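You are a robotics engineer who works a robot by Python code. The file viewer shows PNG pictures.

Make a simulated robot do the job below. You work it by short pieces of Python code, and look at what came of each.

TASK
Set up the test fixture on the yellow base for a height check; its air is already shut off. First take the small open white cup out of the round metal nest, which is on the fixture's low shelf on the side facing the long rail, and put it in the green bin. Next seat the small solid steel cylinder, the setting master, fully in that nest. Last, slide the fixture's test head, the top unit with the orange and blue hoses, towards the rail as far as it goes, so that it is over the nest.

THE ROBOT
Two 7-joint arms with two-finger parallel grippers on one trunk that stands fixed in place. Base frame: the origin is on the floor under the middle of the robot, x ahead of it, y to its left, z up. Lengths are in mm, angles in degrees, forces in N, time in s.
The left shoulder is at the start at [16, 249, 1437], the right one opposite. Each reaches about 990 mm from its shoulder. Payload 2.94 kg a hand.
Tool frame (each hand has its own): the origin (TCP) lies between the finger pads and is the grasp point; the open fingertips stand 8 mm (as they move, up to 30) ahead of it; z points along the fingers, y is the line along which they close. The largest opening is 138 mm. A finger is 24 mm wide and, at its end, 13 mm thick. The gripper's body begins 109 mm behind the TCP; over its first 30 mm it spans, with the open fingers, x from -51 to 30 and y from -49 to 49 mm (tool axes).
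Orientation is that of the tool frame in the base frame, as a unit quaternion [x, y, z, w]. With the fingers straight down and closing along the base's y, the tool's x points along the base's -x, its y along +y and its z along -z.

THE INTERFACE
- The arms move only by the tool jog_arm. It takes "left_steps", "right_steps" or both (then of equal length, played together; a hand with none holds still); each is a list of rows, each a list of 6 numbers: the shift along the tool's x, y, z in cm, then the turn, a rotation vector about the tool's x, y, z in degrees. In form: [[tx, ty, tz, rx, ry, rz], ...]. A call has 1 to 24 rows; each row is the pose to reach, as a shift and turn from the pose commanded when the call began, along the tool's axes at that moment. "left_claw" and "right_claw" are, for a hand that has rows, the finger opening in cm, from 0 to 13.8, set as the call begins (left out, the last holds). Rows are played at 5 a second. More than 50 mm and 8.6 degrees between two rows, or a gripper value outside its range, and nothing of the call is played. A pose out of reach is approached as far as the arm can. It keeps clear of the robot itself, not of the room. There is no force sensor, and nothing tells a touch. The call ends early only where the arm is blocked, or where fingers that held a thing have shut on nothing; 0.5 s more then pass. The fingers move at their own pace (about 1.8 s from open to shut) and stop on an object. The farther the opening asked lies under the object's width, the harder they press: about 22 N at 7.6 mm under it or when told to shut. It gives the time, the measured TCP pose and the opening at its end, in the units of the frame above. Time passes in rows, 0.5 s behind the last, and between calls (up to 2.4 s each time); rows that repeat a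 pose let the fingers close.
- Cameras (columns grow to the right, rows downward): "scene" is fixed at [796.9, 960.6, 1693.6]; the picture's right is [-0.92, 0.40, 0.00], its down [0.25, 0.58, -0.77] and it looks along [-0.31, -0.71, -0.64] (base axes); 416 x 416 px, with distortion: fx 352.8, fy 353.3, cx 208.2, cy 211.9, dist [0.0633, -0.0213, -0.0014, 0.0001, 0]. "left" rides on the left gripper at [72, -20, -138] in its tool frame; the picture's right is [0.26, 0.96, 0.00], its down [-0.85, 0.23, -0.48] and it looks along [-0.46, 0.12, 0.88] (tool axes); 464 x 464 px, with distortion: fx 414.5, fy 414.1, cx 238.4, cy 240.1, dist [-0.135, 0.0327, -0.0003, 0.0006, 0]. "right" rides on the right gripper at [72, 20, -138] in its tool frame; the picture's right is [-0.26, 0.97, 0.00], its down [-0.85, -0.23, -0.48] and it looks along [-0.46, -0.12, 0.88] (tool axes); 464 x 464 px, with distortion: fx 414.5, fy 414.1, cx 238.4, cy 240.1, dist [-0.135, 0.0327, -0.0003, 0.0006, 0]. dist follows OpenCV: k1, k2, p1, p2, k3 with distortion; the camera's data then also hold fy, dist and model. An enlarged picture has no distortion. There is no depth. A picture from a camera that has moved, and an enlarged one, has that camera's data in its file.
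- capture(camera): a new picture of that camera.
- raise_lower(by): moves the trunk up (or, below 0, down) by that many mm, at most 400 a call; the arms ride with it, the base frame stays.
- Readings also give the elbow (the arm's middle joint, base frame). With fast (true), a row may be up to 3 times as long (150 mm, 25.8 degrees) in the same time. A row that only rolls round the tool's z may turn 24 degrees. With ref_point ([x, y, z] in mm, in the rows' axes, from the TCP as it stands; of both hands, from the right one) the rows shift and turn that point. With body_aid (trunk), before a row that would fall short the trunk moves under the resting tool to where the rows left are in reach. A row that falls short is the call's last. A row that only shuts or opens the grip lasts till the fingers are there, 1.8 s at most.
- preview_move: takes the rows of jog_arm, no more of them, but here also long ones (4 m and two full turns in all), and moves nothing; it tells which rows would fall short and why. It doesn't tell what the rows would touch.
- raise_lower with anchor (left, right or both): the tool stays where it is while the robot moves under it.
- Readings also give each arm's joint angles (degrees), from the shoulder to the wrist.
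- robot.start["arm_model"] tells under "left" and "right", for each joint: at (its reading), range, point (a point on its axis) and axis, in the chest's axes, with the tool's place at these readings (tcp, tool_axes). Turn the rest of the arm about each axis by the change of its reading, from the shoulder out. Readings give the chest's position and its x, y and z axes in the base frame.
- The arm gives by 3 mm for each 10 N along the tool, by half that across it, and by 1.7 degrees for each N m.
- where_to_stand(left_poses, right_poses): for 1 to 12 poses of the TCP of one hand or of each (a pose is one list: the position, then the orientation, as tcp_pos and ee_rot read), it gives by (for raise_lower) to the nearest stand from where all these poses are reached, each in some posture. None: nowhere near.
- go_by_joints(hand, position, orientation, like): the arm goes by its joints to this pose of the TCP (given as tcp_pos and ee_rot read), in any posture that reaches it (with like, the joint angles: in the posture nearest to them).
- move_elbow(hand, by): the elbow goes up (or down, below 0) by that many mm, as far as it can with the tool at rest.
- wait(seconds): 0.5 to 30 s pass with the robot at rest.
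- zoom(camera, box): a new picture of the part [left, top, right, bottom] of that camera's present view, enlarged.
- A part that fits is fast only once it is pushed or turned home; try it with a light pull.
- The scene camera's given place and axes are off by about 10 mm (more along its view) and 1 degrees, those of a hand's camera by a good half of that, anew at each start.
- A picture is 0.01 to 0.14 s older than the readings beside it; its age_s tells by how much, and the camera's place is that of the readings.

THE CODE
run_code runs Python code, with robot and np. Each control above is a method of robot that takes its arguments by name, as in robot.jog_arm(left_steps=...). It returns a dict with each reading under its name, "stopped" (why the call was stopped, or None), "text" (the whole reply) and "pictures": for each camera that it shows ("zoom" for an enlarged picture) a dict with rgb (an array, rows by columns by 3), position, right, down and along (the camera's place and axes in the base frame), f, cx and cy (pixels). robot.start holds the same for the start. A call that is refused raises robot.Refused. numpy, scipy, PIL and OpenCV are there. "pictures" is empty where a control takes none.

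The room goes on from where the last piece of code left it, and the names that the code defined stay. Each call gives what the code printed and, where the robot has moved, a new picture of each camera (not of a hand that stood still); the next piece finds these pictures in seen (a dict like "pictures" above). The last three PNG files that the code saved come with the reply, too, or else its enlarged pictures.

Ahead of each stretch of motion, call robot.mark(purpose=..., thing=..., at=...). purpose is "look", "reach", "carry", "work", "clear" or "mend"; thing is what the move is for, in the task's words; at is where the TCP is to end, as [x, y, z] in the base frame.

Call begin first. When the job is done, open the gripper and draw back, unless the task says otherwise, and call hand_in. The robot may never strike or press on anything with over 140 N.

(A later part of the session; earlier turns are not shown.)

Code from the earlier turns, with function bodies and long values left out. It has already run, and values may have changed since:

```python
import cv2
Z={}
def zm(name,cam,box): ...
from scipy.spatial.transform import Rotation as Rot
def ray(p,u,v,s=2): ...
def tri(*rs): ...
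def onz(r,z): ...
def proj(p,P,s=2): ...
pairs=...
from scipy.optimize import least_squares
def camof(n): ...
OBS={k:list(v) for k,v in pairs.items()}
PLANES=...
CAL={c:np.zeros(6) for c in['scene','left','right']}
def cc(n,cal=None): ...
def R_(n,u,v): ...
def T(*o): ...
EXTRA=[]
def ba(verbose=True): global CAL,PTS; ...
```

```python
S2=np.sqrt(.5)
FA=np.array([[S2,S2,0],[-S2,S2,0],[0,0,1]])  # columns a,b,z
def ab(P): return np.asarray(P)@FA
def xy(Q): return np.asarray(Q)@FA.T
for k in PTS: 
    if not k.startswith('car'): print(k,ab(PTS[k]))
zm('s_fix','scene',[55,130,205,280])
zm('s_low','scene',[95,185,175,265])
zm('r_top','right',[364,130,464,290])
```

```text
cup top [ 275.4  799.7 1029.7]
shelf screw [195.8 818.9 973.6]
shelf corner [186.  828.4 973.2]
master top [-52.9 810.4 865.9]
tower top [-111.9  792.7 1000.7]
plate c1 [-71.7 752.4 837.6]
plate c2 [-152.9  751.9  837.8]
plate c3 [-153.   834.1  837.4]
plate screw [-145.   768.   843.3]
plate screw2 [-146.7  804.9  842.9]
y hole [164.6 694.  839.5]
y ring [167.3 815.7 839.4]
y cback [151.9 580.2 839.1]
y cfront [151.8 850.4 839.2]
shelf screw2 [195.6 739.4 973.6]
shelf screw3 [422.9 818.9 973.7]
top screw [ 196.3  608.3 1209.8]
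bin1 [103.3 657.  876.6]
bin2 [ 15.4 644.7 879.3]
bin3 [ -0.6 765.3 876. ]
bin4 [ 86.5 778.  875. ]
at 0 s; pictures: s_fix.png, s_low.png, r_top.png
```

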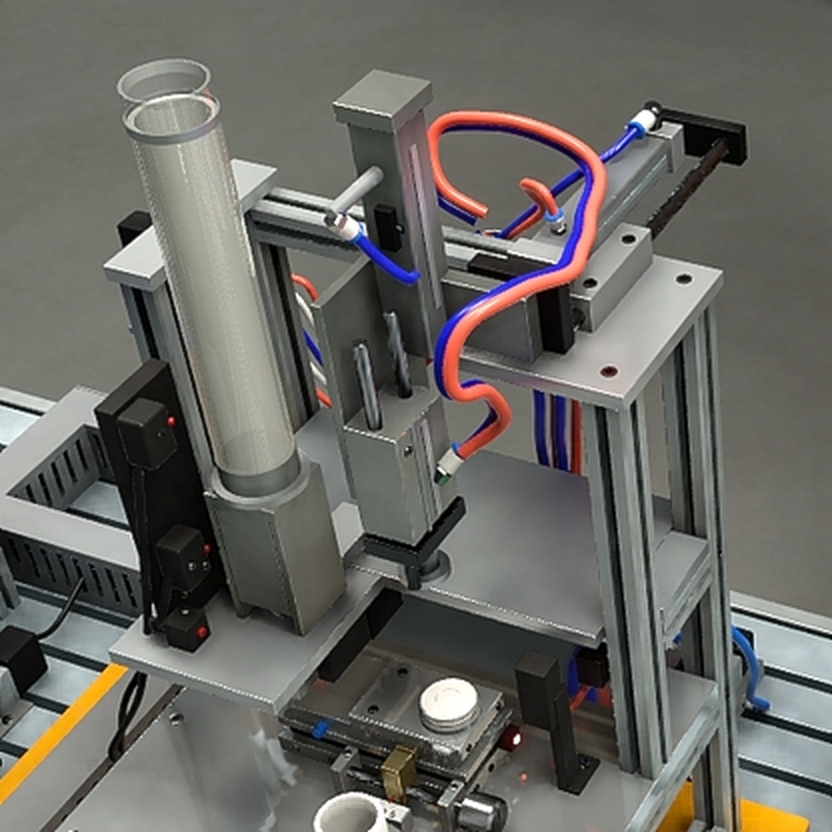

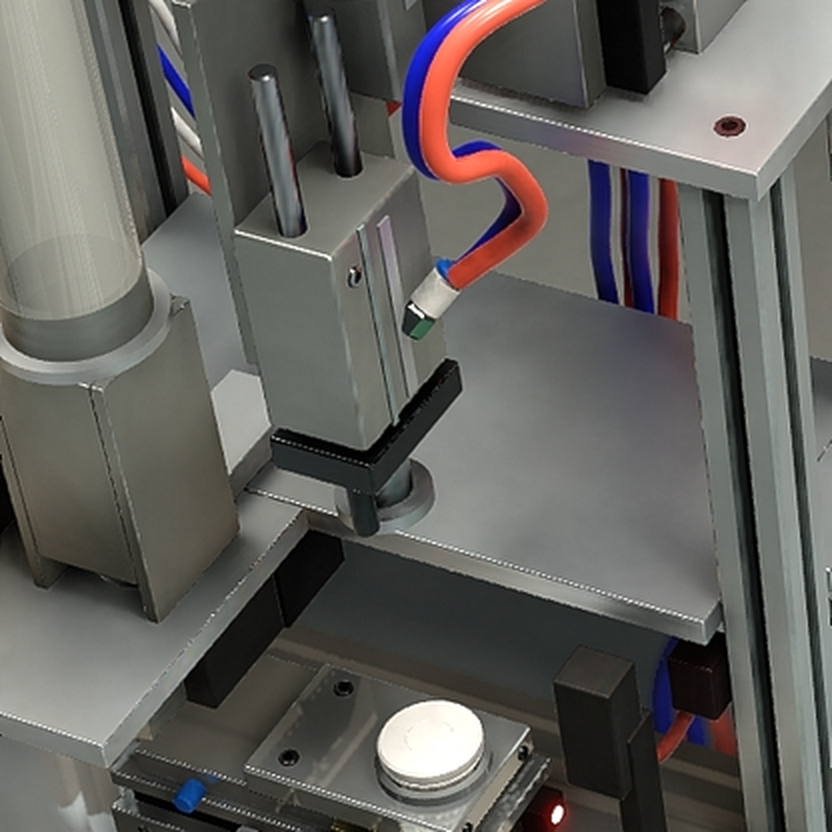

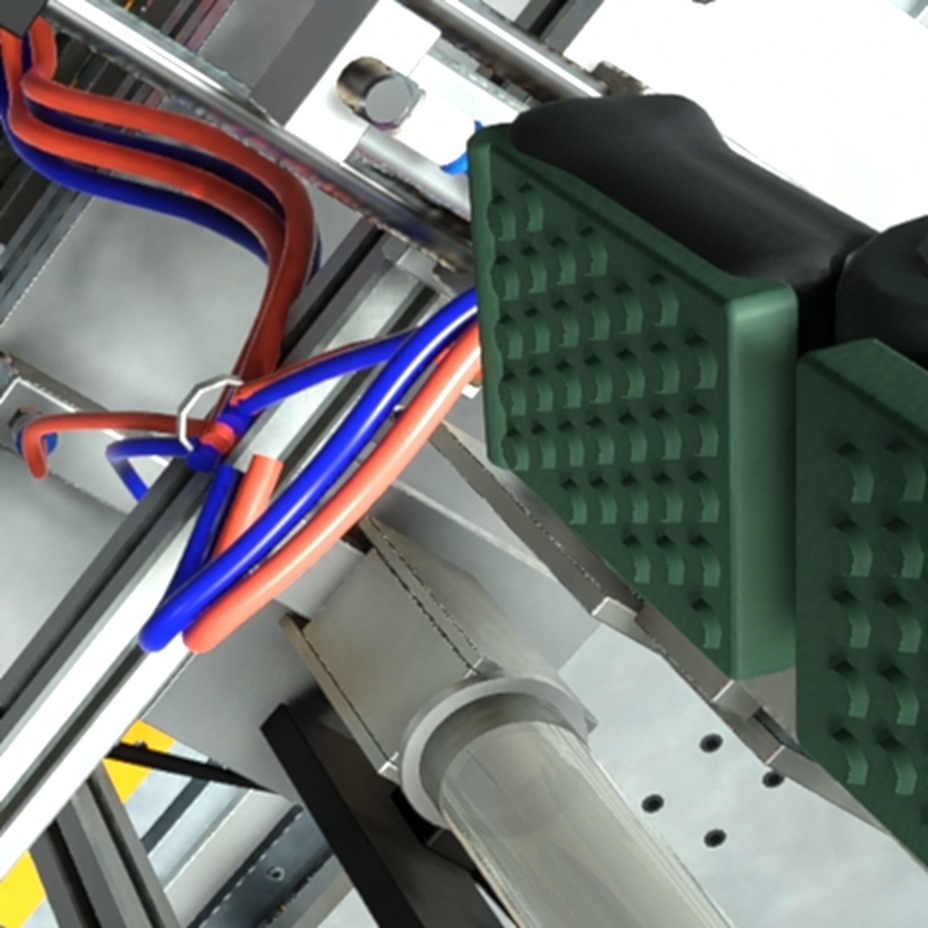

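```python
def ona(r,a):
    o,d=r; o2=ab(o); d2=ab(d); return o2+d2*(a-o2[0])/d2[0]
def onb(r,b):
    o,d=r; o2=ab(o); d2=ab(d); return o2+d2*(b-o2[1])/d2[1]
def TA(*o):
    P,e=T(*o); return ab(P),e
def AZ(n,u,v,z): return ab(onz(R_(n,u,v),z))
print('top plate',AZ('s_head',720,386,1209.8),AZ('s_head',577,571,1209.8),AZ('s_head',555,531,1209.8))
print('fitting',TA(('s_head',618,150),('r_head',574,204)))
print('black end',TA(('s_head',751,178),('r_bin',270,557)))
print('far plate',TA(('s_fix',105,266),('r_car',533,521)),TA(('s_fix',152,279),('r_car',578,475)),TA(('s_fix',277,170),('r_car',333,344)))
print('mag blk',TA(('s_low',187,300),('r_top',480,665)),TA(('s_low',97,387),('r_top',594,722)))
print('mid shelf corner',TA(('s_cup',177,86),('l_cup',62,800)))
print('head plate',TA(('s_head',137,433),('r_top',775,760)),TA(('s_head',137,433),('r_top',725,690)))
for nm,n,u,v in [('cap c','s_head',233,135),('cap fl','s_head',162,148),('cap fr','s_head',247,168),('cap br','s_head',303,117),('cap bl','s_head',221,99),('probe','s_low',365,528),('disc','s_low',385,492),('rod1','s_low',263,70),('rod2','s_low',322,15),('white puck','s_low',430,738)]:
    print(nm,[ona(R_(n,u,v),a) for a in (265,275,285)])
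# monitor
print('mon',TA(('s_bin',540,150),('l_bin',238,98)))
for u,v in[(441,397),(830,487)]:
    print([onb(R_('scene0',u,v),b) for b in (540,570,600)])
print('mon top',TA(('scene0',441,399),('r_bin',700,70)))
# sizes
def width(n,p1,p2,P):
    a=R_(n,*p1);b=R_(n,*p2); return np.linalg.norm(a[1]-b[1])*np.linalg.norm(P-a[0])
print('cup d',np.linalg.norm(AZ('s_cup',260,340,1029.7)-AZ('s_cup',413,324,1029.7)))
print('master d',np.linalg.norm(AZ('l_mast',214,652,865.9)-AZ('l_mast',360,652,865.9)))
print('tower d',np.linalg.norm(AZ('l_mast',406,614,1000)-AZ('l_mast',734,614,1000)))
print('nest',[ (z,AZ('s_cup',357,421,z), np.linalg.norm(AZ('s_cup',246,430,z)-AZ('s_cup',467,412,z))) for z in (998,1002,1006)])
print('master bottom',[(z,AZ('s_mast',186,574,z)) for z in (824,828,832)])
```

```text
top plate [ 183.2  595.9 1209.8] [ 182.7  694.5 1209.8] [ 196.7  680.2 1209.8]
fitting (array([ 236.1,  551.7, 1256.7]), [0.1, 0.1])
black end (array([ 213.8,  502.1, 1225.1]), [0.2, 0.2])
far plate (array([ 436.2,  691.7, 1208.4]), [0.5, 0.5]) (array([ 412.6,  691.9, 1208.3]), [1.4, 1.4]) (array([ 412.6,  594.4, 1206.7]), [0.8, 0.8])
mag blk (array([ 328.2,  710.4, 1143.6]), [1.0, 1.0]) (array([ 328.2,  744.3, 1143.6]), [0.5, 0.5])
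mid shelf corner (array([ 316.7,  781.6, 1064.9]), [1.5, 1.5])
head plate (array([ 303. ,  712. , 1233.7]), [6.4, 6.4]) (array([ 303.2,  703.6, 1225.8]), [12.2, 12.2])
cap c [array([ 265. ,  706.9, 1336.1]), array([ 275. ,  693.2, 1327. ]), array([ 285. ,  679.5, 1317.8])]
cap fl [array([ 265. ,  736.3, 1347.8]), array([ 275. ,  723.4, 1338.9]), array([ 285. ,  710.4, 1330. ])]
cap fr [array([ 265. ,  703.2, 1324.6]), array([ 275. ,  689.4, 1315.1]), array([ 285. ,  675.6, 1305.6])]
cap br [array([ 265. ,  675. , 1325.1]), array([ 275. ,  660.5, 1315.6]), array([ 285. ,  645.9, 1306.1])]
cap bl [array([ 265. ,  709.4, 1347.7]), array([ 275. ,  695.8, 1338.8]), array([ 285. ,  682.1, 1329.9])]
probe [array([ 265. ,  740.7, 1119.1]), array([ 275. ,  727.9, 1104.3]), array([ 285. ,  715. , 1089.5])]
disc [array([ 265. ,  731.2, 1122. ]), array([ 275. ,  718.2, 1107.3]), array([ 285. ,  705.1, 1092.6])]
rod1 [array([ 265. ,  746.3, 1251.2]), array([ 275. ,  733.6, 1239.8]), array([ 285. ,  720.9, 1228.4])]
rod2 [array([ 265. ,  724.1, 1250.2]), array([ 275. ,  710.9, 1238.8]), array([ 285. ,  697.6, 1227.4])]
white puck [array([ 265. ,  730.7, 1040.6]), array([ 275. ,  717.7, 1023.9]), array([ 285. ,  704.6, 1007.1])]
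mon (array([ 92.3, 600.2, 897.4]), [0.9, 0.9])
[array([ 112.8,  540. , 1131.2]), array([ 102.6,  570. , 1155.3]), array([  92.5,  600. , 1179.4])]
[array([-345. ,  540. , 1134.9]), array([-335.5,  570. , 1158.9]), array([-326. ,  600. , 1182.8])]
mon top (array([ 109.7,  547.1, 1133.9]), [0.6, 0.6])
cup d 30.21788029399229
master d 28.42054488465557
tower d 50.21490149649599
nest [(998, array([277.2, 797.8, 998. ]), np.float64(44.92099908365632)), (1002, array([ 274.9,  800.3, 1002. ]), np.float64(44.66244438407756)), (1006, array([ 272.6,  802.8, 1006. ]), np.float64(44.40388968449891))]
master bottom [(824, array([-52.6, 808.1, 824. ])), (828, array([-52.9, 810. , 828. ])), (832, array([-53.3, 812. , 832. ]))]
at 0 s; pictures: none, as the robot has not moved
```

```python
zm('s_grip','scene',[216,0,416,210])
def toolR(psi,th,cam_under=True):
    # psi: direction (ab frame) in which the hand leans away from the TCP
    p=np.radians(psi);t=np.radians(th)
    h=np.array([np.cos(p),np.sin(p),0]);up=np.array([0,0,1.])
    z=-(np.sin(t)*h+np.cos(t)*up); x=np.cos(t)*h-np.sin(t)*up
    if not cam_under:x=-x
    return FA@np.stack([x,np.cross(z,x),z],1)
def pose(Q,R): return list(map(float,xy(Q)))+list(map(float,Rot.from_matrix(R).as_quat()))
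for nm,Q,psi,th in [('nest',(265,800,1040),180,30),('nest',(265,800,1040),185,30),('nest',(265,800,1040),180,20),('nest',(265,800,1040),180,0),('master',(-45,805,877),-20,30),('master',(-45,805,877),16,30),('bin',(45,711,890),180,20)]:
    print(nm,psi,th,robot.where_to_stand(left_poses=[pose(Q,toolR(psi,th))])['text'])
# overlay tool grid on gripper picture
im=cv2.imread('s_grip.png'); c=cc('s_grip')
P0=np.array(robot.start['left_tcp_pos']);R0=Rot.from_quat(robot.start['left_ee_rot']).as_matrix()
for q in [(0,0,0),(12,69,8),(-12,69,8),(12,-69,8),(-12,-69,8),(72,-20,-138),(0,0,-257),(0,0,-202)]+[(x,y,z) for x in(-51,30) for y in(-49,49) for z in(-109,-139)]:
    u,v=proj(c,P0+R0@np.array(q))[0]; cv2.circle(im,(int(u),int(v)),3,(0,255,255),-1); cv2.putText(im,str(q),(int(u)+3,int(v)),0,0.35,(0,255,255))
cv2.imwrite('ov.png',im)
```

```text
nest 180 30 by: -300.0
nest 185 30 by: -300.0
nest 180 20 by: -300.0
nest 180 0 by: None
master -20 30 by: -300.0
master 16 30 by: -500.0
bin 180 20 by: -100.0
at 0 s; pictures: scene, s_grip.png, ov.png
```

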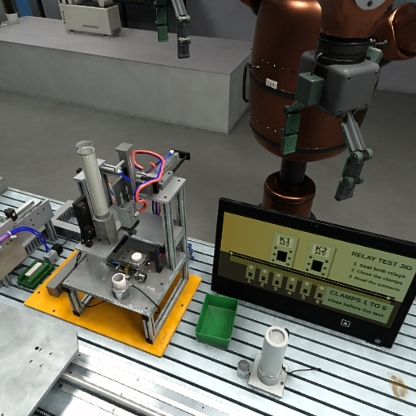

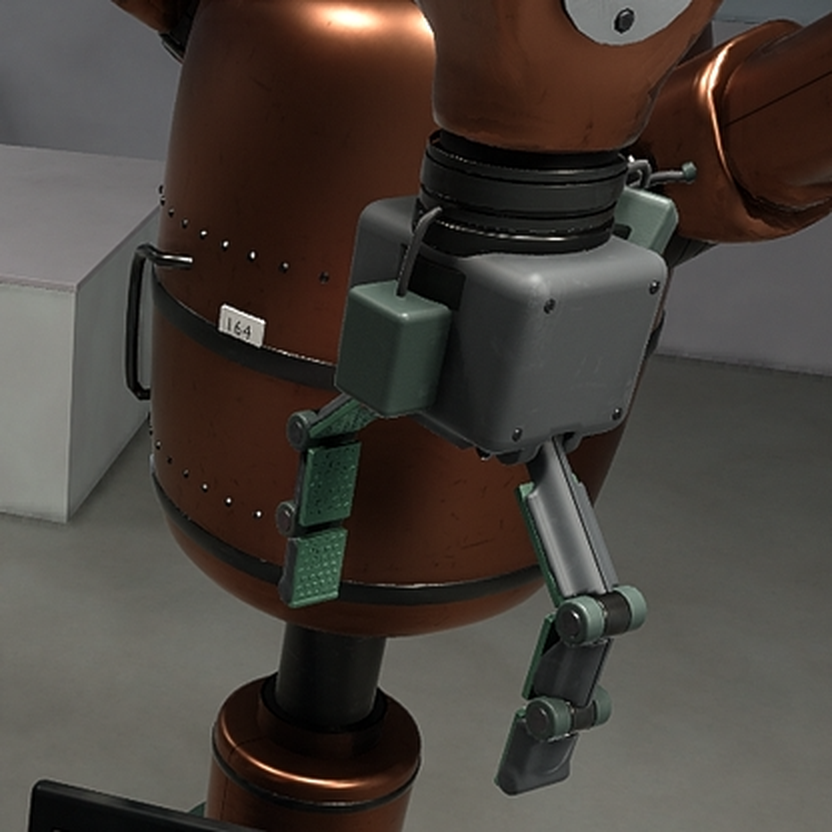

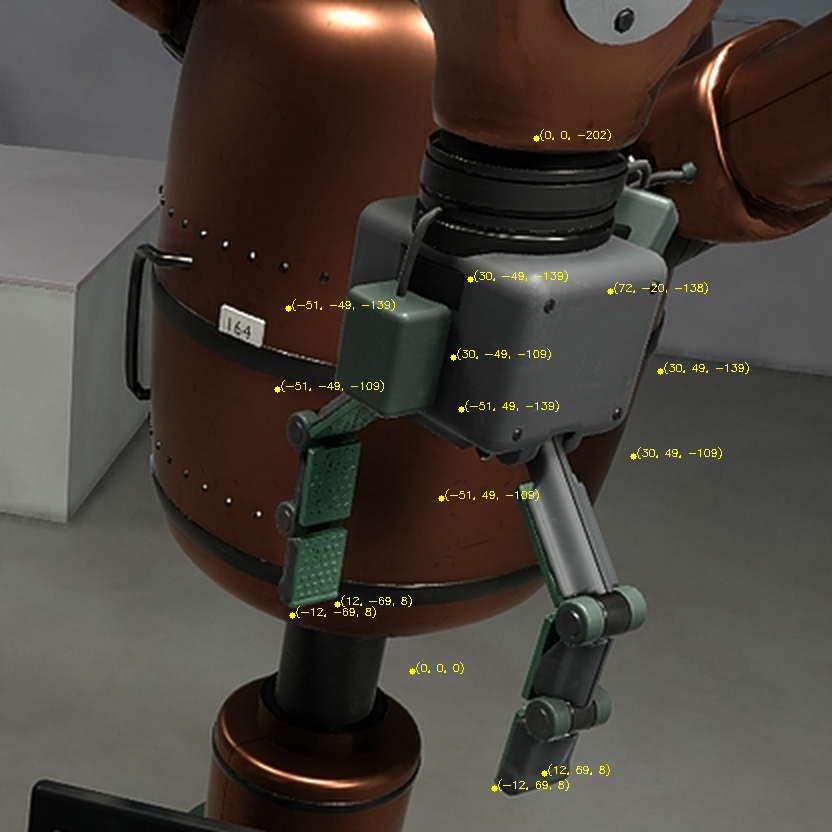

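```python
AM=robot.start['arm_model']
def fk(hand,q,chest=(1.1,1.7,1436.2),full=False):
    m=AM[hand]; R=np.eye(3); t=np.zeros(3); pts=[]
    for i in range(7):
        p=np.array(m['point'][i]); a=np.array(m['axis'][i]); a=a/np.linalg.norm(a)
        pts.append(R@p+t)
        Ri=Rot.from_rotvec(a*np.radians(q[i]-m['at'][i])).as_matrix()
        t=R@(p-Ri@p)+t; R=R@Ri
    C=np.array(robot.start['chest axes']).T
    P=C@(R@np.array(m['tcp'])+t)+chest; Rt=C@R@np.array(m['tool_axes']).T
    if full: return P,Rt,np.array(pts)@C.T+chest
    return P,Rt
print(fk('left',AM['left']['at']))
def ik(hand,P,R,q0,dz=0,w=0.02):
    rg=np.array(AM[hand]['range']); ch=np.array([1.1,1.7,1436.2+dz])
    def f(q):
        p,r=fk(hand,q,ch); return np.r_[p-P,300*Rot.from_matrix(r@R.T).as_rotvec(),w*(q-q0)]
    s=least_squares(f,np.clip(q0,rg[:,0]+1,rg[:,1]-1),bounds=(rg[:,0],rg[:,1]))
    return s.x,np.linalg.norm(s.fun[:6])
ST=robot.start
def cur(hand='left',st=None):
    st=st or ST
    return np.array(st[hand+'_tcp_pos']),Rot.from_quat(st[hand+'_ee_rot']).as_matrix()
def rows_from(P0,R0,poses):
    return [list(map(float,np.r_[R0.T@(P-P0)/10,np.degrees(Rot.from_matrix(R0.T@R).as_rotvec())])) for P,R in poses]
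q0=np.array(AM['left']['at'])
for nm,Q,psi,th in [('nest',(265,800,1040),180,30),('nest',(265,800,1040),185,35),('master',(-45,805,877),-20,30),('master',(-45,805,877),16,30),('bin',(45,711,890),180,20)]:
    print(nm,psi,th)
    for dz in (0,-150,-300,-400):
        q,e=ik('left',xy(Q),toolR(psi,th),q0,dz); print('  ',dz,q,round(e,1),'elbow',ab(fk('left',q,(1.1,1.7,1436.2+dz),True)[2][3]))
    print(robot.preview_move(left_steps=rows_from(*cur(),[(xy(Q),toolR(psi,th))]))['text'])
```

```text
(array([ 428.5,  580.2, 1375.1]), array([[-1., -0., -0.],
       [-0.,  1.,  0.],
       [ 0.,  0., -1.]]))
nest 180 30
   0 [-66.  147.   33.1 103.4 105.7  -5.7  -1.7] 171.2 elbow [-172.4  516.4 1604.7]
   -150 [-66.  147.   47.3  87.6 139.  -27.5 -33.2] 91.5 elbow [-166.9  513.9 1459.8]
   -300 [-66.  147.   62.   73.  138.2 -49.5 -33.7] 50.6 elbow [-162.9  510.8 1316.1]
   -400 [-66.  147.   74.4  65.1 132.5 -63.1 -30.7] 47.8 elbow [-161.   507.7 1221.9]
left hand would fall short: row 1 (row 1: joint 1, 2 at its end (1 is at the shoulder); short by 214.0 mm and 23.0 degrees; another posture of the arm reaches the last pose; with body_aid the robot looks for a place from which the rows are in reach)
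nest 185 35
   0 [-66.  147.   28.6 103.7  88.4   1.8  19.4] 164.9 elbow [-174.4  517.  1603.3]
   -150 [-66.  147.   27.2  84.6  16.1  21.8  92.5] 83.2 elbow [-175.1  517.2 1453. ]
   -300 [-66.  147.   60.5  73.4 140.6 -44.5 -31.2] 35.2 elbow [-163.3  511.1 1315.4]
   -400 [-66.  147.   73.2  65.  134.2 -58.7 -27.6] 30.4 elbow [-161.2  508.1 1221.3]
left hand would fall short: row 1 (row 1: joint 1, 2 at its end (1 is at the shoulder); short by 202.0 mm and 21.0 degrees; another posture of the arm reaches the last pose; with body_aid the robot looks for a place from which the rows are in reach)
master -20 30
   0 [ 35.   39.5 -40.8  51.4  32.8 -87.4 128.7] 0.0 elbow [-136.2  497.4 1211.7]
   -150 [-66.  147.   22.6 102.8  92.9 -45.3 156.1] 113.3 elbow [-177.2  517.7 1451.8]
   -300 [-66.  147.   36.5  90.6 102.9 -68.  142.9] 35.2 elbow [-171.   515.9 1305.8]
   -400 [-66.  147.   47.   80.5 104.7 -84.3 135.2] 3.5 elbow [-167.1  514.  1209.7]
left hand would fall short: row 1 (row 1: joint 1, 2 at its end (1 is at the shoulder); short by 224.0 mm and 51.0 degrees; another posture of the arm reaches the last pose; with body_aid the robot looks for a place from which the rows are in reach)
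master 16 30
   0 [-66.  147.   16.7 102.9 113.  -35.1 172. ] 243.6 elbow [-180.2  518.2 1600.5]
   -150 [-66.  147.   25.5  95.8 114.9 -51.9 171.5] 144.9 elbow [-175.8  517.3 1452.5]
   -300 [-66.  147.   37.1  82.3 119.3 -75.1 163.4] 76.3 elbow [-170.7  515.7 1306. ]
   -400 [-66.  147.   46.5  72.4 118.1 -91.2 159.1] 49.3 elbow [-167.2  514.1 1209.5]
left hand would fall short: row 1 (row 1: joint 1, 2 at its end (1 is at the shoulder); short by 254.0 mm and 76.0 degrees; the last pose is in reach with the trunk moved by -50.0 mm; with body_aid the robot looks for a place from which the rows are in reach)
bin 180 20
   0 [ 15.2  57.1 -30.4  87.4  68.8 -59.4 -30.5] 0.0 elbow [-297.2  481.1 1236.7]
   -150 [-66.  147.   24.  100.7 149.9 -16.4 -50. ] 38.8 elbow [-176.6  517.5 1452.1]
   -300 [-58.4 131.6  38.3 100.8 129.6 -41.5 -34. ] 0.0 elbow [-269.7  499.9 1310.4]
   -400 [-43.1 128.4  35.9  99.8 131.4 -55.  -32. ] 0.0 elbow [-295.4  478.8 1232.5]
left hand would fall short: row 1 (row 1: joint 1, 2 at its end (1 is at the shoulder); short by 183.0 mm and 17.0 degrees; another posture of the arm reaches the last pose; with body_aid the robot looks for a place from which the rows are in reach)
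at 0 s; pictures: scene
```

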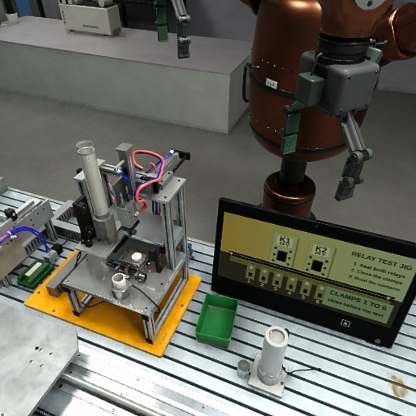

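```python
rng=np.random.default_rng(0)
def fam(hand,P,R,dz=0,n=40):
    rg=np.array(AM[hand]['range']); out=[]
    for i in range(n):
        q0=rng.uniform(rg[:,0],rg[:,1]); q,e=ik(hand,P,R,q0,dz,w=0.005)
        if e<0.5: out.append(q)
    return sorted(out,key=lambda q:(q[5]>0,q[0]))
for nm,Q,psi,th in [('nest',(262,800,1040),180,30),('master',(-42,805,877),-20,30)]:
  for dz in(0,-100):
    print(nm,dz)
    for q in fam('left',xy(Q),toolR(psi,th),dz,30):
        pts=fk('left',q,(1.1,1.7,1436.2+dz),True)[2]
        print('  ',q,'elbow',ab(pts[3]),'wrist',ab(pts[5]))
```

```text
112.8] elbow [ -56.3  506.9 1245.2] wrist [ 133.5  800.  1262.6]
   [  46.7   37.3   -6.5   37.3 -118.3   73.2  117.6] elbow [ -83.5  528.  1269.5] wrist [ 133.5  800.  1262.6]
   [  46.7   24.2   30.6   42.4 -153.5   84.2  109.2] elbow [ -37.4  495.  1237. ] wrist [ 133.5  800.  1262.6]
   [  47.2   22.5   35.2   43.4 -158.    85.3  107.7] elbow [ -29.5  490.3 1234.9] wrist [ 133.5  800.  1262.6]
   [  47.6   39.9  -15.4   36.7 -110.1   70.4  118.6] elbow [ -90.2  534.4 1279.4] wrist [ 133.5  800.  1262.6]
   [ 71.2   5.8 105.7  58.4 137.4  84.3  75.5] elbow [ 105.8  447.5 1313.3] wrist [ 133.5  800.  1262.6]
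   [  83.9   50.4 -142.8   52.6   16.9   36.5   88.8] elbow [ -56.8  568.5 1452.7] wrist [ 133.5  800.  1262.6]
   [  85.5   49.3 -147.    53.9   22.8   36.3   85.6] elbow [ -49.2  566.6 1458.8] wrist [ 133.5  800.  1262.6]
nest -100
   [ 47.7  30.8   1.8  66.7  48.1 -93.4 -39.1] elbow [ -51.2  512.7 1156.9] wrist [ 133.5  800.  1262.6]
   [ 51.   21.5  17.4  63.9  31.5 -99.2 -47.8] elbow [  -0.3  488.9 1152.1] wrist [ 133.5  800.  1262.6]
   [ 54.8  55.6 -42.9  70.6  86.1 -67.9 -27.3] elbow [-139.9  567.4 1257.3] wrist [ 133.5  800.  1262.6]
   [ 62.8  60.7 -60.3  70.8  97.7 -59.  -27.6] elbow [-143.9  575.9 1303.7] wrist [ 133.5  800.  1262.6]
   [ 69.2  62.6 -72.4  70.6 105.7 -53.6 -29.1] elbow [-139.5  578.3 1333.6] wrist [ 133.5  800.  1262.6]
   [ 70.4  62.8 -74.5  70.5 107.2 -52.8 -29.5] elbow [-138.3  578.5 1338.7] wrist [ 133.5  800.  1262.6]
   [ 82.6  62.6 -96.3  68.8 123.8 -44.7 -35.7] elbow [-116.6  576.2 1387.3] wrist [ 133.5  800.  1262.6]
   [ 94.4  14.1 129.8  45.6 -77.3 -75.1 -91.4] elbow [ 122.7  468.7 1366.6] wrist [ 133.5  800.  1262.6]
   [ 57.9  54.9 -48.1  45.5 -81.3  66.6 127.8] elbow [-125.9  569.  1266.5] wrist [ 133.5  800.  1262.6]
   [ 61.9   9.5  70.1  61.2 164.  101.6  93.7] elbow [  69.6  460.9 1180. ] wrist [ 133.5  800.  1262.6]
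   [ 61.9   9.5  70.1  61.2 164.  101.6  93.7] elbow [  69.6  460.9 1180. ] wrist [ 133.5  800.  1262.6]
   [ 64.6  58.9 -69.2  46.8 -64.1  59.2 125.9] elbow [-129.2  575.2 1301.4] wrist [ 133.5  800.  1262.6]
   [ 75.7   4.7  97.4  66.7 137.9  95.7  78.7] elbow [ 124.2  443.4 1244.3] wrist [ 133.5  800.  1262.6]
   [ 78.9   4.8 103.   67.5 133.   93.6  76.1] elbow [ 131.2  442.5 1261.2] wrist [ 133.5  800.  1262.6]
   [  89.5   59.2 -130.7   55.7   -8.5   42.   106.2] elbow [ -96.3  572.5 1402.5] wrist [ 133.5  800.  1262.6]
   [  93.9   57.1 -141.4   58.3    4.    40.1   99.6] elbow [ -81.7  567.7 1420. ] wrist [ 133.5  800.  1262.6]
   [  96.2   55.6 -147.    59.8   11.1   39.5   95.6] elbow [ -72.1  564.3 1429.1] wrist [ 133.5  800.  1262.6]
   [100.5  18.  147.   70.4  95.6  67.9  63.3] elbow [ 115.8  471.3 1406. ] wrist [ 133.5  800.  1262.6]
   [100.5  18.  147.   70.4  95.6  67.9  63.3] elbow [ 115.8  471.3 1406. ] wrist [ 133.5  800.  1262.6]
   [100.5  18.  147.   70.4  95.6  67.9  63.3] elbow [ 115.8  471.3 1406. ] wrist [ 133.5  800.  1262.6]
master 0
   [ 33.4  26.6 -11.1  44.    4.3 -88.8 115.3] elbow [ -89.5  459.6 1176.4] wrist [  78.7  761.1 1099.6]
   [ 33.5  25.9  -9.3  43.6   2.6 -88.6 114.5] elbow [ -86.3  457.8 1175.4] wrist [  78.7  761.1 1099.6]
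   [ 33.7  34.3 -29.3  48.3  22.  -88.8 123.4] elbow [-119.3  481.5 1194. ] wrist [  78.7  761.1 1099.6]
   [ 34.3  22.6  -0.6  41.6  -6.  -87.6 111. ] elbow [ -70.4  450.  1172.3] wrist [  78.7  761.1 1099.6]
   [ 35.8  19.1   9.6  39.4 -16.  -85.8 107.4] elbow [ -52.   442.8 1171.9] wrist [  78.7  761.1 1099.6]
   [ 40.   13.2  31.5  35.5 -36.9 -80.8 101.4] elbow [ -16.7  434.4 1179.8] wrist [  78.7  761.1 1099.6]
   [ 43.2  10.6  45.2  33.7 -49.7 -77.1  98.8] elbow [   1.7  432.8 1188.4] wrist [  78.7  761.1 1099.6]
   [ 44.6   9.7  51.1  33.1 -55.2 -75.5  97.9] elbow [   8.7  432.8 1192.7] wrist [  78.7  761.1 1099.6]
   [ 46.4   8.9  58.3  32.5 -61.9 -73.5  97. ] elbow [  16.6  433.2 1198.3] wrist [  78.7  761.1 1099.6]
   [ 51.6   7.4  79.   31.4 -81.1 -67.7  95.6] elbow [  35.6  436.5 1215.4] wrist [  78.7  761.1 1099.6]
   [ 53.5   7.2  86.6  31.3 -88.2 -65.6  95.4] elbow [  41.5  438.3 1222.2] wrist [  78.7  761.1 1099.6]
   [ 33.1  26.6  18.1  46.9 164.   89.1 -85.5] elbow [-102.6  467.2 1181.2] wrist [  78.8  761.  1099.6]
   [  36.8   38.9  -15.9   39.4 -164.    85.8  -72.2] elbow [-129.8  508.2 1227. ] wrist [  78.8  761.  1099.6]
   [  49.9    4.6   82.1   57.8  106.6   69.8 -109.7] elbow [  38.8  419.4 1201.6] wrist [  78.8  761.  1099.6]
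   [  50.    47.3  -69.5   32.6 -118.5   73.5  -61.8] elbow [-113.7  543.1 1290.9] wrist [  78.8  761.  1099.6]
   [  54.2   47.7  -85.1   31.7 -105.5   69.6  -60.6] elbow [-103.4  547.9 1304.9] wrist [  78.8  761.  1099.6]
   [  55.8   47.6  -91.    31.5 -100.6   68.1  -60.4] elbow [ -99.2  549.3 1309.8] wrist [  78.8  761.  1099.6]
   [  59.8   46.9 -106.6   31.3  -87.2   64.   -60.2] elbow [ -87.2  551.9 1321.7] wrist [  78.8  761.  1099.6]
   [  61.3   46.5 -112.6   31.3  -81.9   62.4  -60.3] elbow [ -82.3  552.5 1325.9] wrist [  78.8  761.  1099.6]
   [  62.    46.2 -115.6   31.4  -79.3   61.7  -60.4] elbow [ -79.7  552.7 1328. ] wrist [  78.8  761.  1099.6]
   [  62.    46.2 -115.7   31.4  -79.2   61.6  -60.4] elbow [ -79.6  552.7 1328.1] wrist [  78.8  761.  1099.6]
   [  66.3   44.1 -134.1   32.3  -62.3   56.7  -61.7] elbow [ -62.7  552.9 1339.9] wrist [  78.8  761.  1099.6]
   [  69.    41.9 -147.    33.6  -49.7   53.3  -63.5] elbow [ -49.1  551.6 1347.3] wrist [  78.8  761.  1099.6]
   [  72.9   14.8  137.4   54.6   51.3   43.  -102.2] elbow [  72.2  483.  1324.6] wrist [  78.8  761.  1099.6]
master -100
   [  31.    35.1  -14.9   64.7   13.4 -105.2  116.9] elbow [-138.4  480.9 1091.5] wrist [  78.7  761.1 1099.6]
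   [  31.    35.2  -15.1   64.8   13.7 -105.2  117.1] elbow [-139.   481.3 1092. ] wrist [  78.7  761.1 1099.6]
   [  32.    41.9  -26.1   67.5   25.8 -103.9  124.3] elbow [-162.9  500.4 1115.4] wrist [  78.7  761.1 1099.6]
   [ 37.   14.4  23.7  56.  -29.7 -98.2  94.4] elbow [ -32.1  430.2 1068.9] wrist [  78.7  761.1 1099.6]
   [ 40.2  55.3 -53.   72.3  49.9 -95.3 138. ] elbow [-189.2  541.3 1188.1] wrist [  78.7  761.1 1099.6]
   [ 43.7   7.2  44.6  53.2 -49.8 -90.4  87. ] elbow [  18.3  417.9 1085.8] wrist [  78.7  761.1 1099.6]
   [ 44.6   6.6  47.1  53.  -52.1 -89.3  86.3] elbow [  23.8  417.1 1088.7] wrist [  78.7  761.1 1099.6]
   [ 47.1   4.9  54.1  52.3 -58.4 -86.4  84.6] elbow [  38.1  415.3 1097.4] wrist [  78.7  761.1 1099.6]
   [ 52.    2.7  66.7  51.5 -69.3 -81.   82.4] elbow [  61.2  414.2 1115.7] wrist [  78.7  761.1 1099.6]
   [ 65.1   1.4  99.4  51.  -97.3 -66.6  80.9] elbow [ 104.   422.6 1173.2] wrist [  78.7  761.1 1099.6]
   [  73.8    4.1  121.7   52.  -118.1  -56.7   83.8] elbow [ 118.7  436.4 1218.4] wrist [  78.7  761.1 1099.6]
   [  85.7   52.5 -140.2   74.9  101.8  -54.2  149.1] elbow [ -65.2  570.1 1367.3] wrist [  78.8  761.1 1099.6]
   [  88.    49.2 -146.8   74.4  107.7  -50.4  147.7] elbow [ -44.2  564.8 1373.6] wrist [  78.8  761.1 1099.6]
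   [ 32.1  23.2  26.8  67.2 155.5 104.1 -97.1] elbow [ -96.3  453.  1068.5] wrist [  78.8  761.  1099.6]
   [  35.7   14.1   41.5   70.5  139.3   99.7 -106.6] elbow [ -45.8  428.6 1061.9] wrist [  78.8  761.  1099.6]
   [  38.9   51.8  -29.9   55.3 -145.7   96.6  -66.1] elbow [-179.   538.4 1179.8] wrist [  78.8  761.  1099.6]
   [  46.1   57.   -50.4   53.2 -129.6   90.1  -60.4] elbow [-175.7  555.4 1220.1] wrist [  78.8  761.  1099.6]
   [  48.7    1.9   69.8   74.5  114.    84.7 -119. ] elbow [  49.6  403.7 1096.6] wrist [  78.8  761.  1099.6]
   [ 65.3  60.1 -96.7  51.  -98.   74.2 -54.5] elbow [-139.8  574.7 1294.9] wrist [  78.7  761.  1099.6]
   [  73.    58.3 -115.7   50.8  -84.7   67.3  -54.3] elbow [-116.1  576.4 1319.9] wrist [  78.7  761.  1099.6]
   [  73.5   58.1 -116.9   50.8  -83.8   66.8  -54.4] elbow [-114.4  576.4 1321.4] wrist [  78.7  761.  1099.6]
   [  89.2   18.8  147.    69.8   37.2   38.1 -104.7] elbow [  96.2  491.9 1333. ] wrist [  78.8  761.  1099.6]
at 0 s; pictures: none, as the robot has not moved
```

```python
qn=np.array([65,55,-75,60,105,-50,-30.])
for nm,Q,psi,th in [('nest',(262,800,1040),180,30),('pre',(120,820,1220),180,30),('bin',(45,711,900),200,20),('bin',(45,711,900),270,20)]:
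    q,e=ik('left',xy(Q),toolR(psi,th),qn); pts=fk('left',q,full=True)[2]; print(nm,q,round(e,2),ab(pts[3]),ab(pts[5]))
qpre,e=ik('left',xy((120,820,1220)),toolR(180,30),np.array([60,60,-55,80,105,-60,-30.]));print(qpre,e)
for s in np.linspace(0,1,11):
    q=q0*(1-s)+qpre*s; P,R,pts=fk('left',q,full=True); print(round(s,1),ab(P),np.round(ab(R[:,2]),2).tolist(),'elbow',ab(pts[3]),'wrist',ab(pts[5]))
print('tube top',[ona(R_('s_fix',165,80),a) for a in(340,345,350)])
```

```text
nest [ 63.   55.7 -73.4  62.5 105.8 -47.4 -35.3] 0.0 [-116.3  571.3 1381.1] [ 133.5  800.  1262.6]
pre [ 67.8  81.9 -68.7  80.7 114.8 -60.1 -36.8] 0.0 [-252.2  561.  1487.5] [  -8.5  820.  1442.6]
bin [ 34.6  73.5 -72.1  95.8  66.1 -34.1  13.5] 0.02 [-291.8  536.3 1348.9] [ -37.6  681.  1141.5]
bin [ 23.5  59.1 -52.2  97.4  36.1 -69.2  91.9] 0.02 [-271.6  503.7 1254.2] [  45.   623.2 1141.5]
[ 57.5  79.4 -52.7  81.  107.4 -65.5 -34.3] 0.0015761718321336813
0.0 [-107.2  713.3 1375.1] [-0.0, 0.0, -1.0] elbow [-351.4  451.2 1629.7] wrist [-107.2  713.3 1632.1]
0.1 [-120.9  734.1 1365.2] [0.09, 0.02, -1.0] elbow [-369.9  452.5 1608.4] wrist [-143.5  730.  1621.2]
0.2 [-127.4  753.  1349.7] [0.17, 0.03, -0.99] elbow [-382.5  457.2 1584.3] wrist [-171.1  746.  1602.8]
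0.3 [-125.2  770.1 1329.9] [0.24, 0.03, -0.97] elbow [-388.7  465.2 1559. ] wrist [-188.1  761.6 1578.9]
0.4 [-113.7  785.1 1307.6] [0.31, 0.03, -0.95] elbow [-388.2  476.  1533.8] wrist [-193.5  776.5 1551.7]
0.5 [ -92.6  798.  1284.7] [0.37, 0.03, -0.93] elbow [-380.8  489.1 1510.1] wrist [-187.   790.5 1523.7]
0.6 [ -62.5  808.3 1263.3] [0.41, 0.02, -0.91] elbow [-366.8  503.9 1489.2] wrist [-168.8  802.8 1497.2]
0.7 [ -24.5  815.8 1244.9] [0.45, 0.01, -0.89] elbow [-346.6  519.5 1472.4] wrist [-140.1  812.7 1474.4]
0.8 [  19.8  820.2 1230.9] [0.48, 0.0, -0.88] elbow [-321.   534.9 1460.5] wrist [-102.5  819.3 1457. ]
0.9 [  68.6  821.6 1222.4] [0.49, -0.0, -0.87] elbow [-290.8  549.3 1454.4] wrist [ -57.8  822.  1446.1]
1.0 [ 120.  820. 1220.] [0.5, 0.0, -0.87] elbow [-257.   561.5 1454.4] wrist [  -8.5  820.  1442.6]
tube top [array([ 340. ,  733.2, 1340. ]), array([ 345. ,  727.7, 1336.2]), array([ 350. ,  722.3, 1332.4])]
at 0 s; pictures: none, as the robot has not moved
```

```python
Rn=toolR(180,30)
Q=(120,815,1190)
qpre,e=ik('left',xy(Q),Rn,np.array([60,70,-68,80,108,-58,-35.]));print(qpre,e)
robot.mark(purpose='reach',thing='small open white cup',at=list(map(float,xy((264,800,1036)))))
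p=pose(Q,Rn)
ST=robot.go_by_joints(hand='left',position=p[:3],orientation=p[3:],like=list(map(float,qpre)))
print(ST['text']); print(ab(cur()[0]))
```

```text
[ 61.6  80.7 -63.9  82.  111.6 -58.5 -36. ] 0.0010853460249765552
time: 3.7
left_tcp_pos: [662.5, 492.3, 1189.1]
left_ee_rot: [0.368, 0.893, -0.099, 0.24]
left_gripper_width: 138.1
left_joint angles: [63.4, 81.3, -66.6, 82.2, 112.8, -57.6, -36.2]
left_elbow: [215.5, 578.5, 1472.0]
right_tcp_pos: [501.3, 92.3, 1453.6]
right_ee_rot: [0.0, 1.0, 0.0, 0.0]
right_gripper_width: 138.1
right_joint angles: [118.2, 28.0, -82.7, 63.2, -60.6, 97.9, -119.2]
right_elbow: [368.4, -223.9, 1647.3]
trunk travel left (down, up): [-607.0, 127.0]
chest position: [1.8, 1.1, 1435.7]
chest axes: [[1.0, 0.0, -0.004], [0.0, 1.0, -0.0004], [0.004, 0.0004, 1.0]]
[ 120.3  816.6 1189.1]
at 4 s; pictures: scene, left
```

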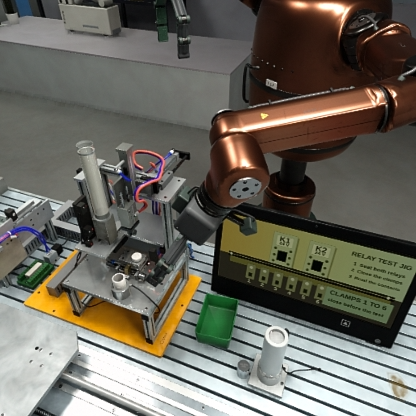

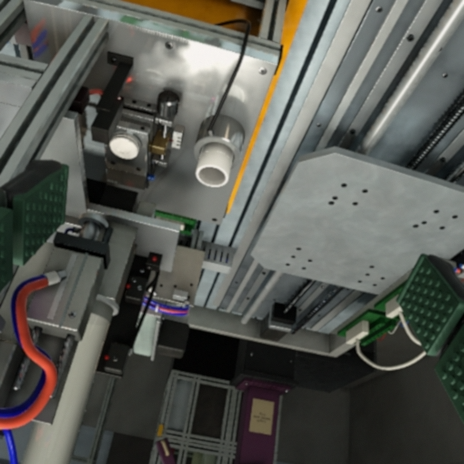

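```python
zm('l1_cup','left',[110,30,310,230])
zm('l1_car','left',[264,140,464,340])
zm('l1_head','left',[0,200,264,464])
```

```text
at 4 s; pictures: l1_cup.png, l1_car.png, l1_head.png
```

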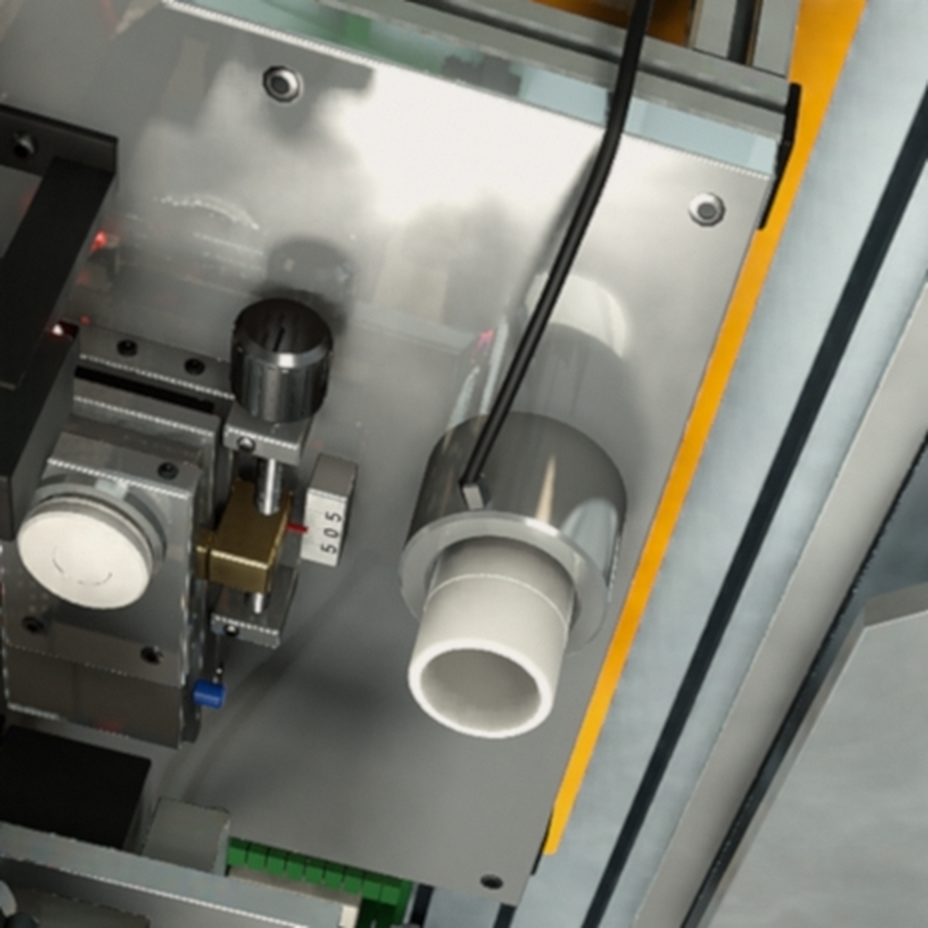

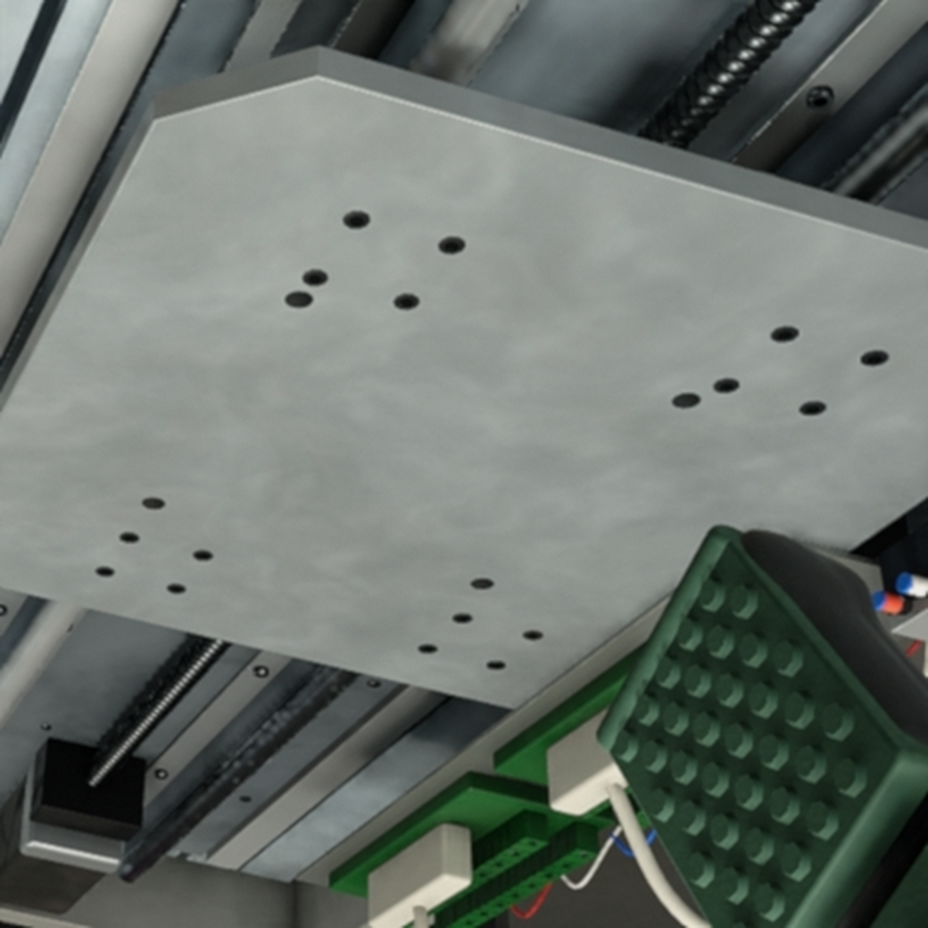

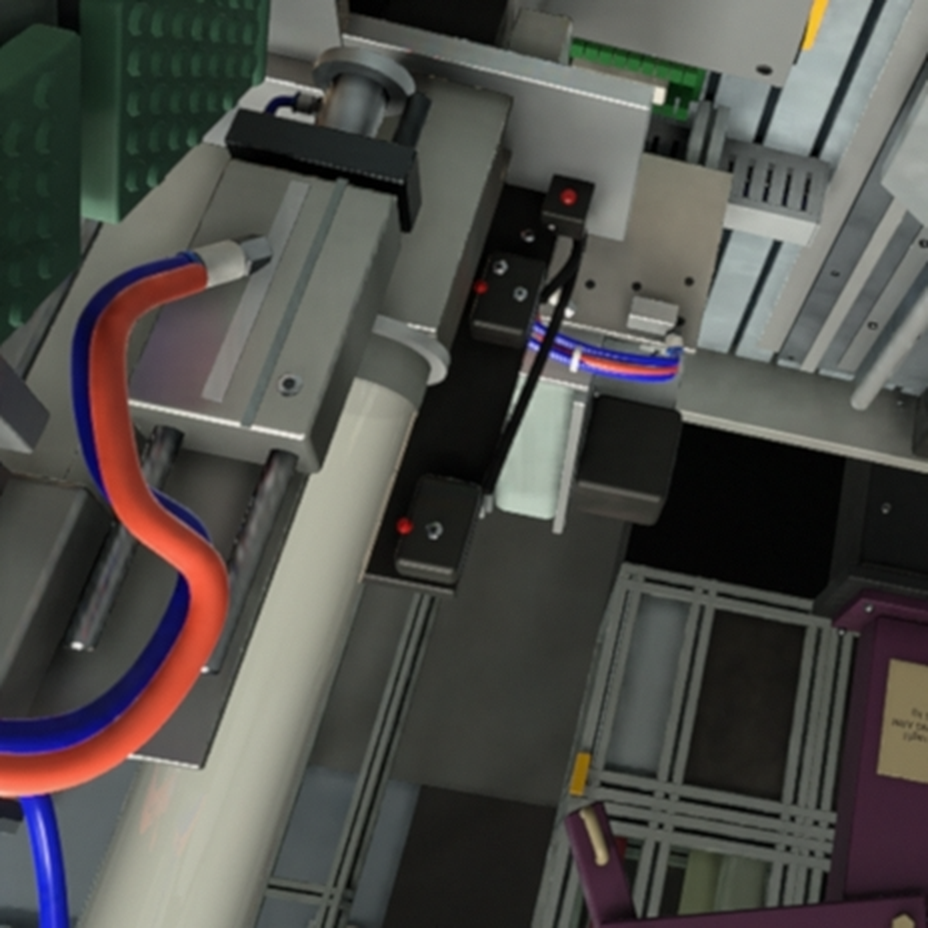

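```python
def add(n,d):
    for k,(u,v) in d.items(): OBS.setdefault(k,[]).append((n,u,v))
add('l1_cup',{'cup top':(481,687),'shelf screw':(706,209),'shelf screw2':(282,83),'shelf screw3':(492,881),'shelf corner':(772,178),'st1':(151,654),'st2':(33,624),'st3':(247,443),'st4':(231,629)})
add('s_cup',{'st1':(387,95),'st2':(450,16),'st3':(562,262),'st4':(332,187)})
add('l1_car',{'car h':(299,299),'car a':(315,277),'car b':(356,219),'car c':(406,301),'car d':(452,245),'car2 h':(153,503),'car2 a':(129,537),'car2 b':(105,571),'car2 c':(202,555),'car2 d':(176,588),'car3 h':(482,583),'car3 a':(462,618),'car3 b':(428,648),'car3 c':(533,635),'car3 d':(496,665),'car4 a':(726,385),'car4 b':(785,334),'car4 c':(812,408),'car4 d':(874,357)})
add('l_car',{'car4 a':(641,507),'car4 b':(691,485),'car4 c':(680,546),'car4 d':(729,525)})
add('l1_head',{'head screw':(289,383),'rod1':(209,668),'rod2':(80,646),'blk corner':(306,437)})
add('s_low',{'head screw':(354,274),'rod1':(263,70),'rod2':(322,15),'blk corner':(331,255)})
SH={}
def shot(n): 
    return {'left0':'l','right0':'r','scene0':'s'}.get(n,n.split('_')[0])
def cc(n,cal=None,sh=None):
    cal=CAL if cal is None else cal; sh=SH if sh is None else sh
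    p=Z[n]; e=cal[camof(n)]+sh.get(shot(n),0)
    R=np.stack([p['right'],p['down'],p['along']],1)
    R2=R@Rot.from_rotvec(np.radians(e[3:])).as_matrix()
    q=dict(p); q['position']=p['position']+R@e[:3]; q['right'],q['down'],q['along']=R2.T
    return q
def ba(verbose=True,show=None):
    global CAL,PTS,SH
    keys=list(OBS); names={o[0] for k in keys for o in OBS[k]}
    shots=sorted({shot(n) for n in names if n[0]!='s'}); ns=len(shots); o=18+6*ns
    x0=np.concatenate([CAL[c] for c in CAL]+[SH.get(s,np.zeros(6)) for s in shots]+[T(*OBS[k])[0] for k in keys])
    def un(x):
        return {c:x[6*i:6*i+6] for i,c in enumerate(CAL)},{s:x[18+6*i:24+6*i] for i,s in enumerate(shots)},{k:x[o+3*i:o+3+3*i] for i,k in enumerate(keys)}
    def f(x):
        cal,sh,P=un(x)
        C={n:cc(n,cal,sh) for n in names}
        r=[cal['scene']/[7,7,12,.7,.7,.7],cal['left']/[4,4,6,.4,.4,.4],cal['right']/[4,4,6,.4,.4,.4]]+[sh[s]/[.5,.5,.5,.1,.1,.1] for s in shots]
        for k in keys:
            for n,u,v in OBS[k]:
                d=np.linalg.norm(P[k]-C[n]['position'])
                sig=np.hypot(1.0,0.3*2*C[n]['f']/d)
                r.append((proj(C[n],P[k])[0]-[u,v])/sig)
        for pl in PLANES:
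            z=np.array([P[k][2] for k in pl]); r.append((z-z.mean())/0.4)
        for e in EXTRA: r.append(np.atleast_1d(e(P,cal,sh)))
        return np.concatenate(r)
    s=least_squares(f,x0,loss='soft_l1',f_scale=2,max_nfev=15)
    CAL,SH,PTS=un(s.x)
    sd=np.sqrt(np.diag(np.linalg.inv(s.jac.T@s.jac)))
    if verbose:
        for i,c in enumerate(CAL): print(c,np.round(CAL[c],2).tolist(),np.round(sd[6*i:6*i+6],2).tolist())
        for k in SH: print(k,np.round(SH[k],2).tolist())
        for i,k in enumerate(keys):
            if (show and k in show) or (not show and not k.startswith('car')): print(k,ab(PTS[k]),T(*OBS[k])[1],sd[o+3*i:o+3+3*i])
ba()
```

```text
scene [9.34, -0.35, -1.19, -0.12, 0.1, -0.21] [3.15, 2.71, 5.44, 0.15, 0.19, 0.18]
left [-1.42, 0.01, 4.13, 0.21, -0.47, -0.13] [2.31, 2.84, 2.53, 0.13, 0.18, 0.17]
right [-1.32, 6.09, -2.05, 0.04, 0.09, 0.17] [2.85, 2.43, 2.85, 0.16, 0.23, 0.23]
l [-0.02, -0.05, 0.13, 0.01, 0.04, -0.01]
l1 [-0.0, 0.05, -0.11, -0.0, -0.07, 0.0]
r [-0.02, 0.08, -0.01, 0.0, 0.01, 0.01]
cup top [ 278.9  800.8 1028.7] [0.4, 0.4, 0.1] [2.  2.5 4. ]
shelf screw [199.2 819.7 972. ] [0.2, 0.1, 0.2, 0.2] [1.9 2.6 4.2]
shelf corner [189.3 829.2 971.8] [0.0, 0.2, 0.3] [1.9 2.7 4.2]
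master top [-50.4 810.5 863.4] [0.1, 0.1] [2.1 3.1 4.8]
tower top [-109.9  792.7  999.4] [0.1, 0.1] [2.1 3.  4.2]
plate c1 [-69.1 752.2 834.9] [0.0, 0.0] [2.2 3.  4.9]
plate c2 [-150.6  751.5  835.1] [0.1, 0.1] [2.4 3.1 4.9]
plate c3 [-151.   834.   834.7] [0.1, 0.1] [2.4 3.4 4.9]
plate screw [-142.8  767.6  840.7] [0.1, 0.1] [2.4 3.2 4.9]
plate screw2 [-144.6  804.7  840.3] [0.1, 0.1] [2.4 3.3 4.9]
y hole [168.7 694.1 836.8] [0.3, 0.2, 0.4] [1.8 2.6 4.9]
y ring [171.  816.4 836.7] [0.1, 0.1] [2.1 2.8 4.9]
y cback [156.1 579.7 836.4] [0.3, 0.3] [1.8 2.5 4.9]
y cfront [155.2 851.3 836.5] [1.3, 1.3] [2.2 3.  4.9]
shelf screw2 [199.2 740.  972. ] [0.3, 0.2, 0.1, 0.2] [1.7 2.4 4.2]
shelf screw3 [427.7 820.3 972. ] [0.2, 0.0, 0.1, 0.2] [2.7 2.8 4.2]
top screw [ 199.8  608.2 1209.4] [0.1, 0.2, 0.1] [1.4 2.2 3.1]
bin1 [107.  656.8 874. ] [0.5, 0.6, 1.0] [1.8 2.5 4.7]
bin2 [ 18.7 644.2 876.8] [0.5, 0.5] [1.9 2.5 4.9]
bin3 [  2.2 765.4 873.7] [0.7, 0.7] [2.  2.8 4.8]
bin4 [ 89.8 778.2 872.6] [0.4, 0.4] [1.9 2.8 4.8]
st1 [ 314.   730.  1013.5] [0.0, 0.0] [1.9 2.6 4.1]
st2 [ 313.8  704.3 1013.7] [0.1, 0.1] [1.9 2.6 4.1]
st3 [265.2 743.3 993.6] [0.0, 0.0] [1.9 2.6 4.2]
st4 [323.3 743.2 993.3] [0.1, 0.1] [2.  2.6 4.2]
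head screw [ 268.1  729.6 1184.4] [0.0, 0.0] [1.6 2.4 3.3]
rod1 [ 280.6  731.6 1237. ] [0.2, 0.2] [1.6 2.4 3.2]
rod2 [ 280.1  708.6 1237.1] [0.4, 0.4] [1.6 2.4 3.2]
blk corner [ 268.2  736.3 1194.4] [0.2, 0.2] [1.6 2.4 3.3]
at 4 s; pictures: none, as the robot has not moved
```

```python
from scipy.spatial.transform import Slerp
from scipy.interpolate import PchipInterpolator
CMD={'left':(xy((120,815,1190)),Rn),'right':cur('right',robot.start)}
def path(hand,wps,n=None,vmax=40,wmax=7.5,ease=True):
    P0,R0=CMD[hand]; Ps=[P0]+[xy(w[0]) for w in wps]; Rs=Rot.from_matrix([R0]+[w[1] for w in wps])
    d=[max(np.linalg.norm(Ps[i+1]-Ps[i])/vmax,np.degrees((Rs[i].inv()*Rs[i+1]).magnitude())/wmax,1e-3) for i in range(len(wps))]
    s=np.r_[0,np.cumsum(d)]
    n=n or int(np.ceil(s[-1]*1.05))+2
    v=np.ones(n)
    if ease and n>=4: v[0]=v[-1]=.35; v[1]=v[-2]=.75
    t=np.minimum(np.cumsum(v)/v.sum()*s[-1],s[-1])
    Q=PchipInterpolator(s,ab(np.array(Ps)))(t); R=Slerp(s,Rs)(t).as_matrix()
    return [(xy(q),r) for q,r in zip(Q,R)]
def play(hand,poses,claw=None,**kw):
    global ST
    a={hand+'_steps':rows_from(*CMD[hand],poses)}
    if claw is not None:a[hand+'_claw']=claw
    ST=robot.jog_arm(**a,**kw); CMD[hand]=poses[-1]
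    P,R=cur(hand)
    print('stopped',ST['stopped'],'| tcp',ab(P),'cmd',ab(CMD[hand][0]),'rot err',np.round(ab(np.degrees(Rot.from_matrix(R@CMD[hand][1].T).as_rotvec())),2).tolist(),'open',ST[hand+'_gripper_width'],'q',ST[hand+'_joint angles'],'elbow',ab(ST[hand+'_elbow']),'chest',ST['chest position'])
    return ST
def prev(hand,poses): print(robot.preview_move(**{hand+'_steps':rows_from(*CMD[hand],poses)})['text'])
ps=path('left',[((249.5,801,1070),Rn)],vmax=35)
prev('left',ps)
print(play('left',ps,claw=5.2)['text'])
```

```text
every row is in reach
stopped None | tcp [ 249.1  800.9 1069.3] cmd [ 249.5  801.  1070. ] rot err [0.1, -0.2, -0.03] open 52.2 q [62.8, 60.1, -70.9, 67.9, 104.2, -49.5, -32.8] elbow [-140.2  571.4 1392.4] chest [2.0, 0.9, 1435.4]
time: 6.2
left_tcp_pos: [742.5, 390.2, 1069.3]
left_ee_rot: [0.37, 0.892, -0.099, 0.241]
left_gripper_width: 52.2
left_joint angles: [62.8, 60.1, -70.9, 67.9, 104.2, -49.5, -32.8]
left_elbow: [304.9, 503.2, 1392.4]
right_tcp_pos: [501.5, 92.1, 1453.5]
right_ee_rot: [0.001, 1.0, 0.0, 0.0]
right_gripper_width: 138.1
right_joint angles: [118.2, 28.0, -82.7, 63.2, -60.5, 97.9, -119.2]
right_elbow: [368.4, -223.9, 1647.3]
left joints allow a turn about the tool's z of: [140.0, -230.0]
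trunk travel left (down, up): [-607.0, 127.0]
chest position: [2.0, 0.9, 1435.4]
chest axes: [[1.0, -0.0001, -0.0042], [0.0001, 1.0, -0.0003], [0.0042, 0.0003, 1.0]]
at 6 s; pictures: scene, left
```

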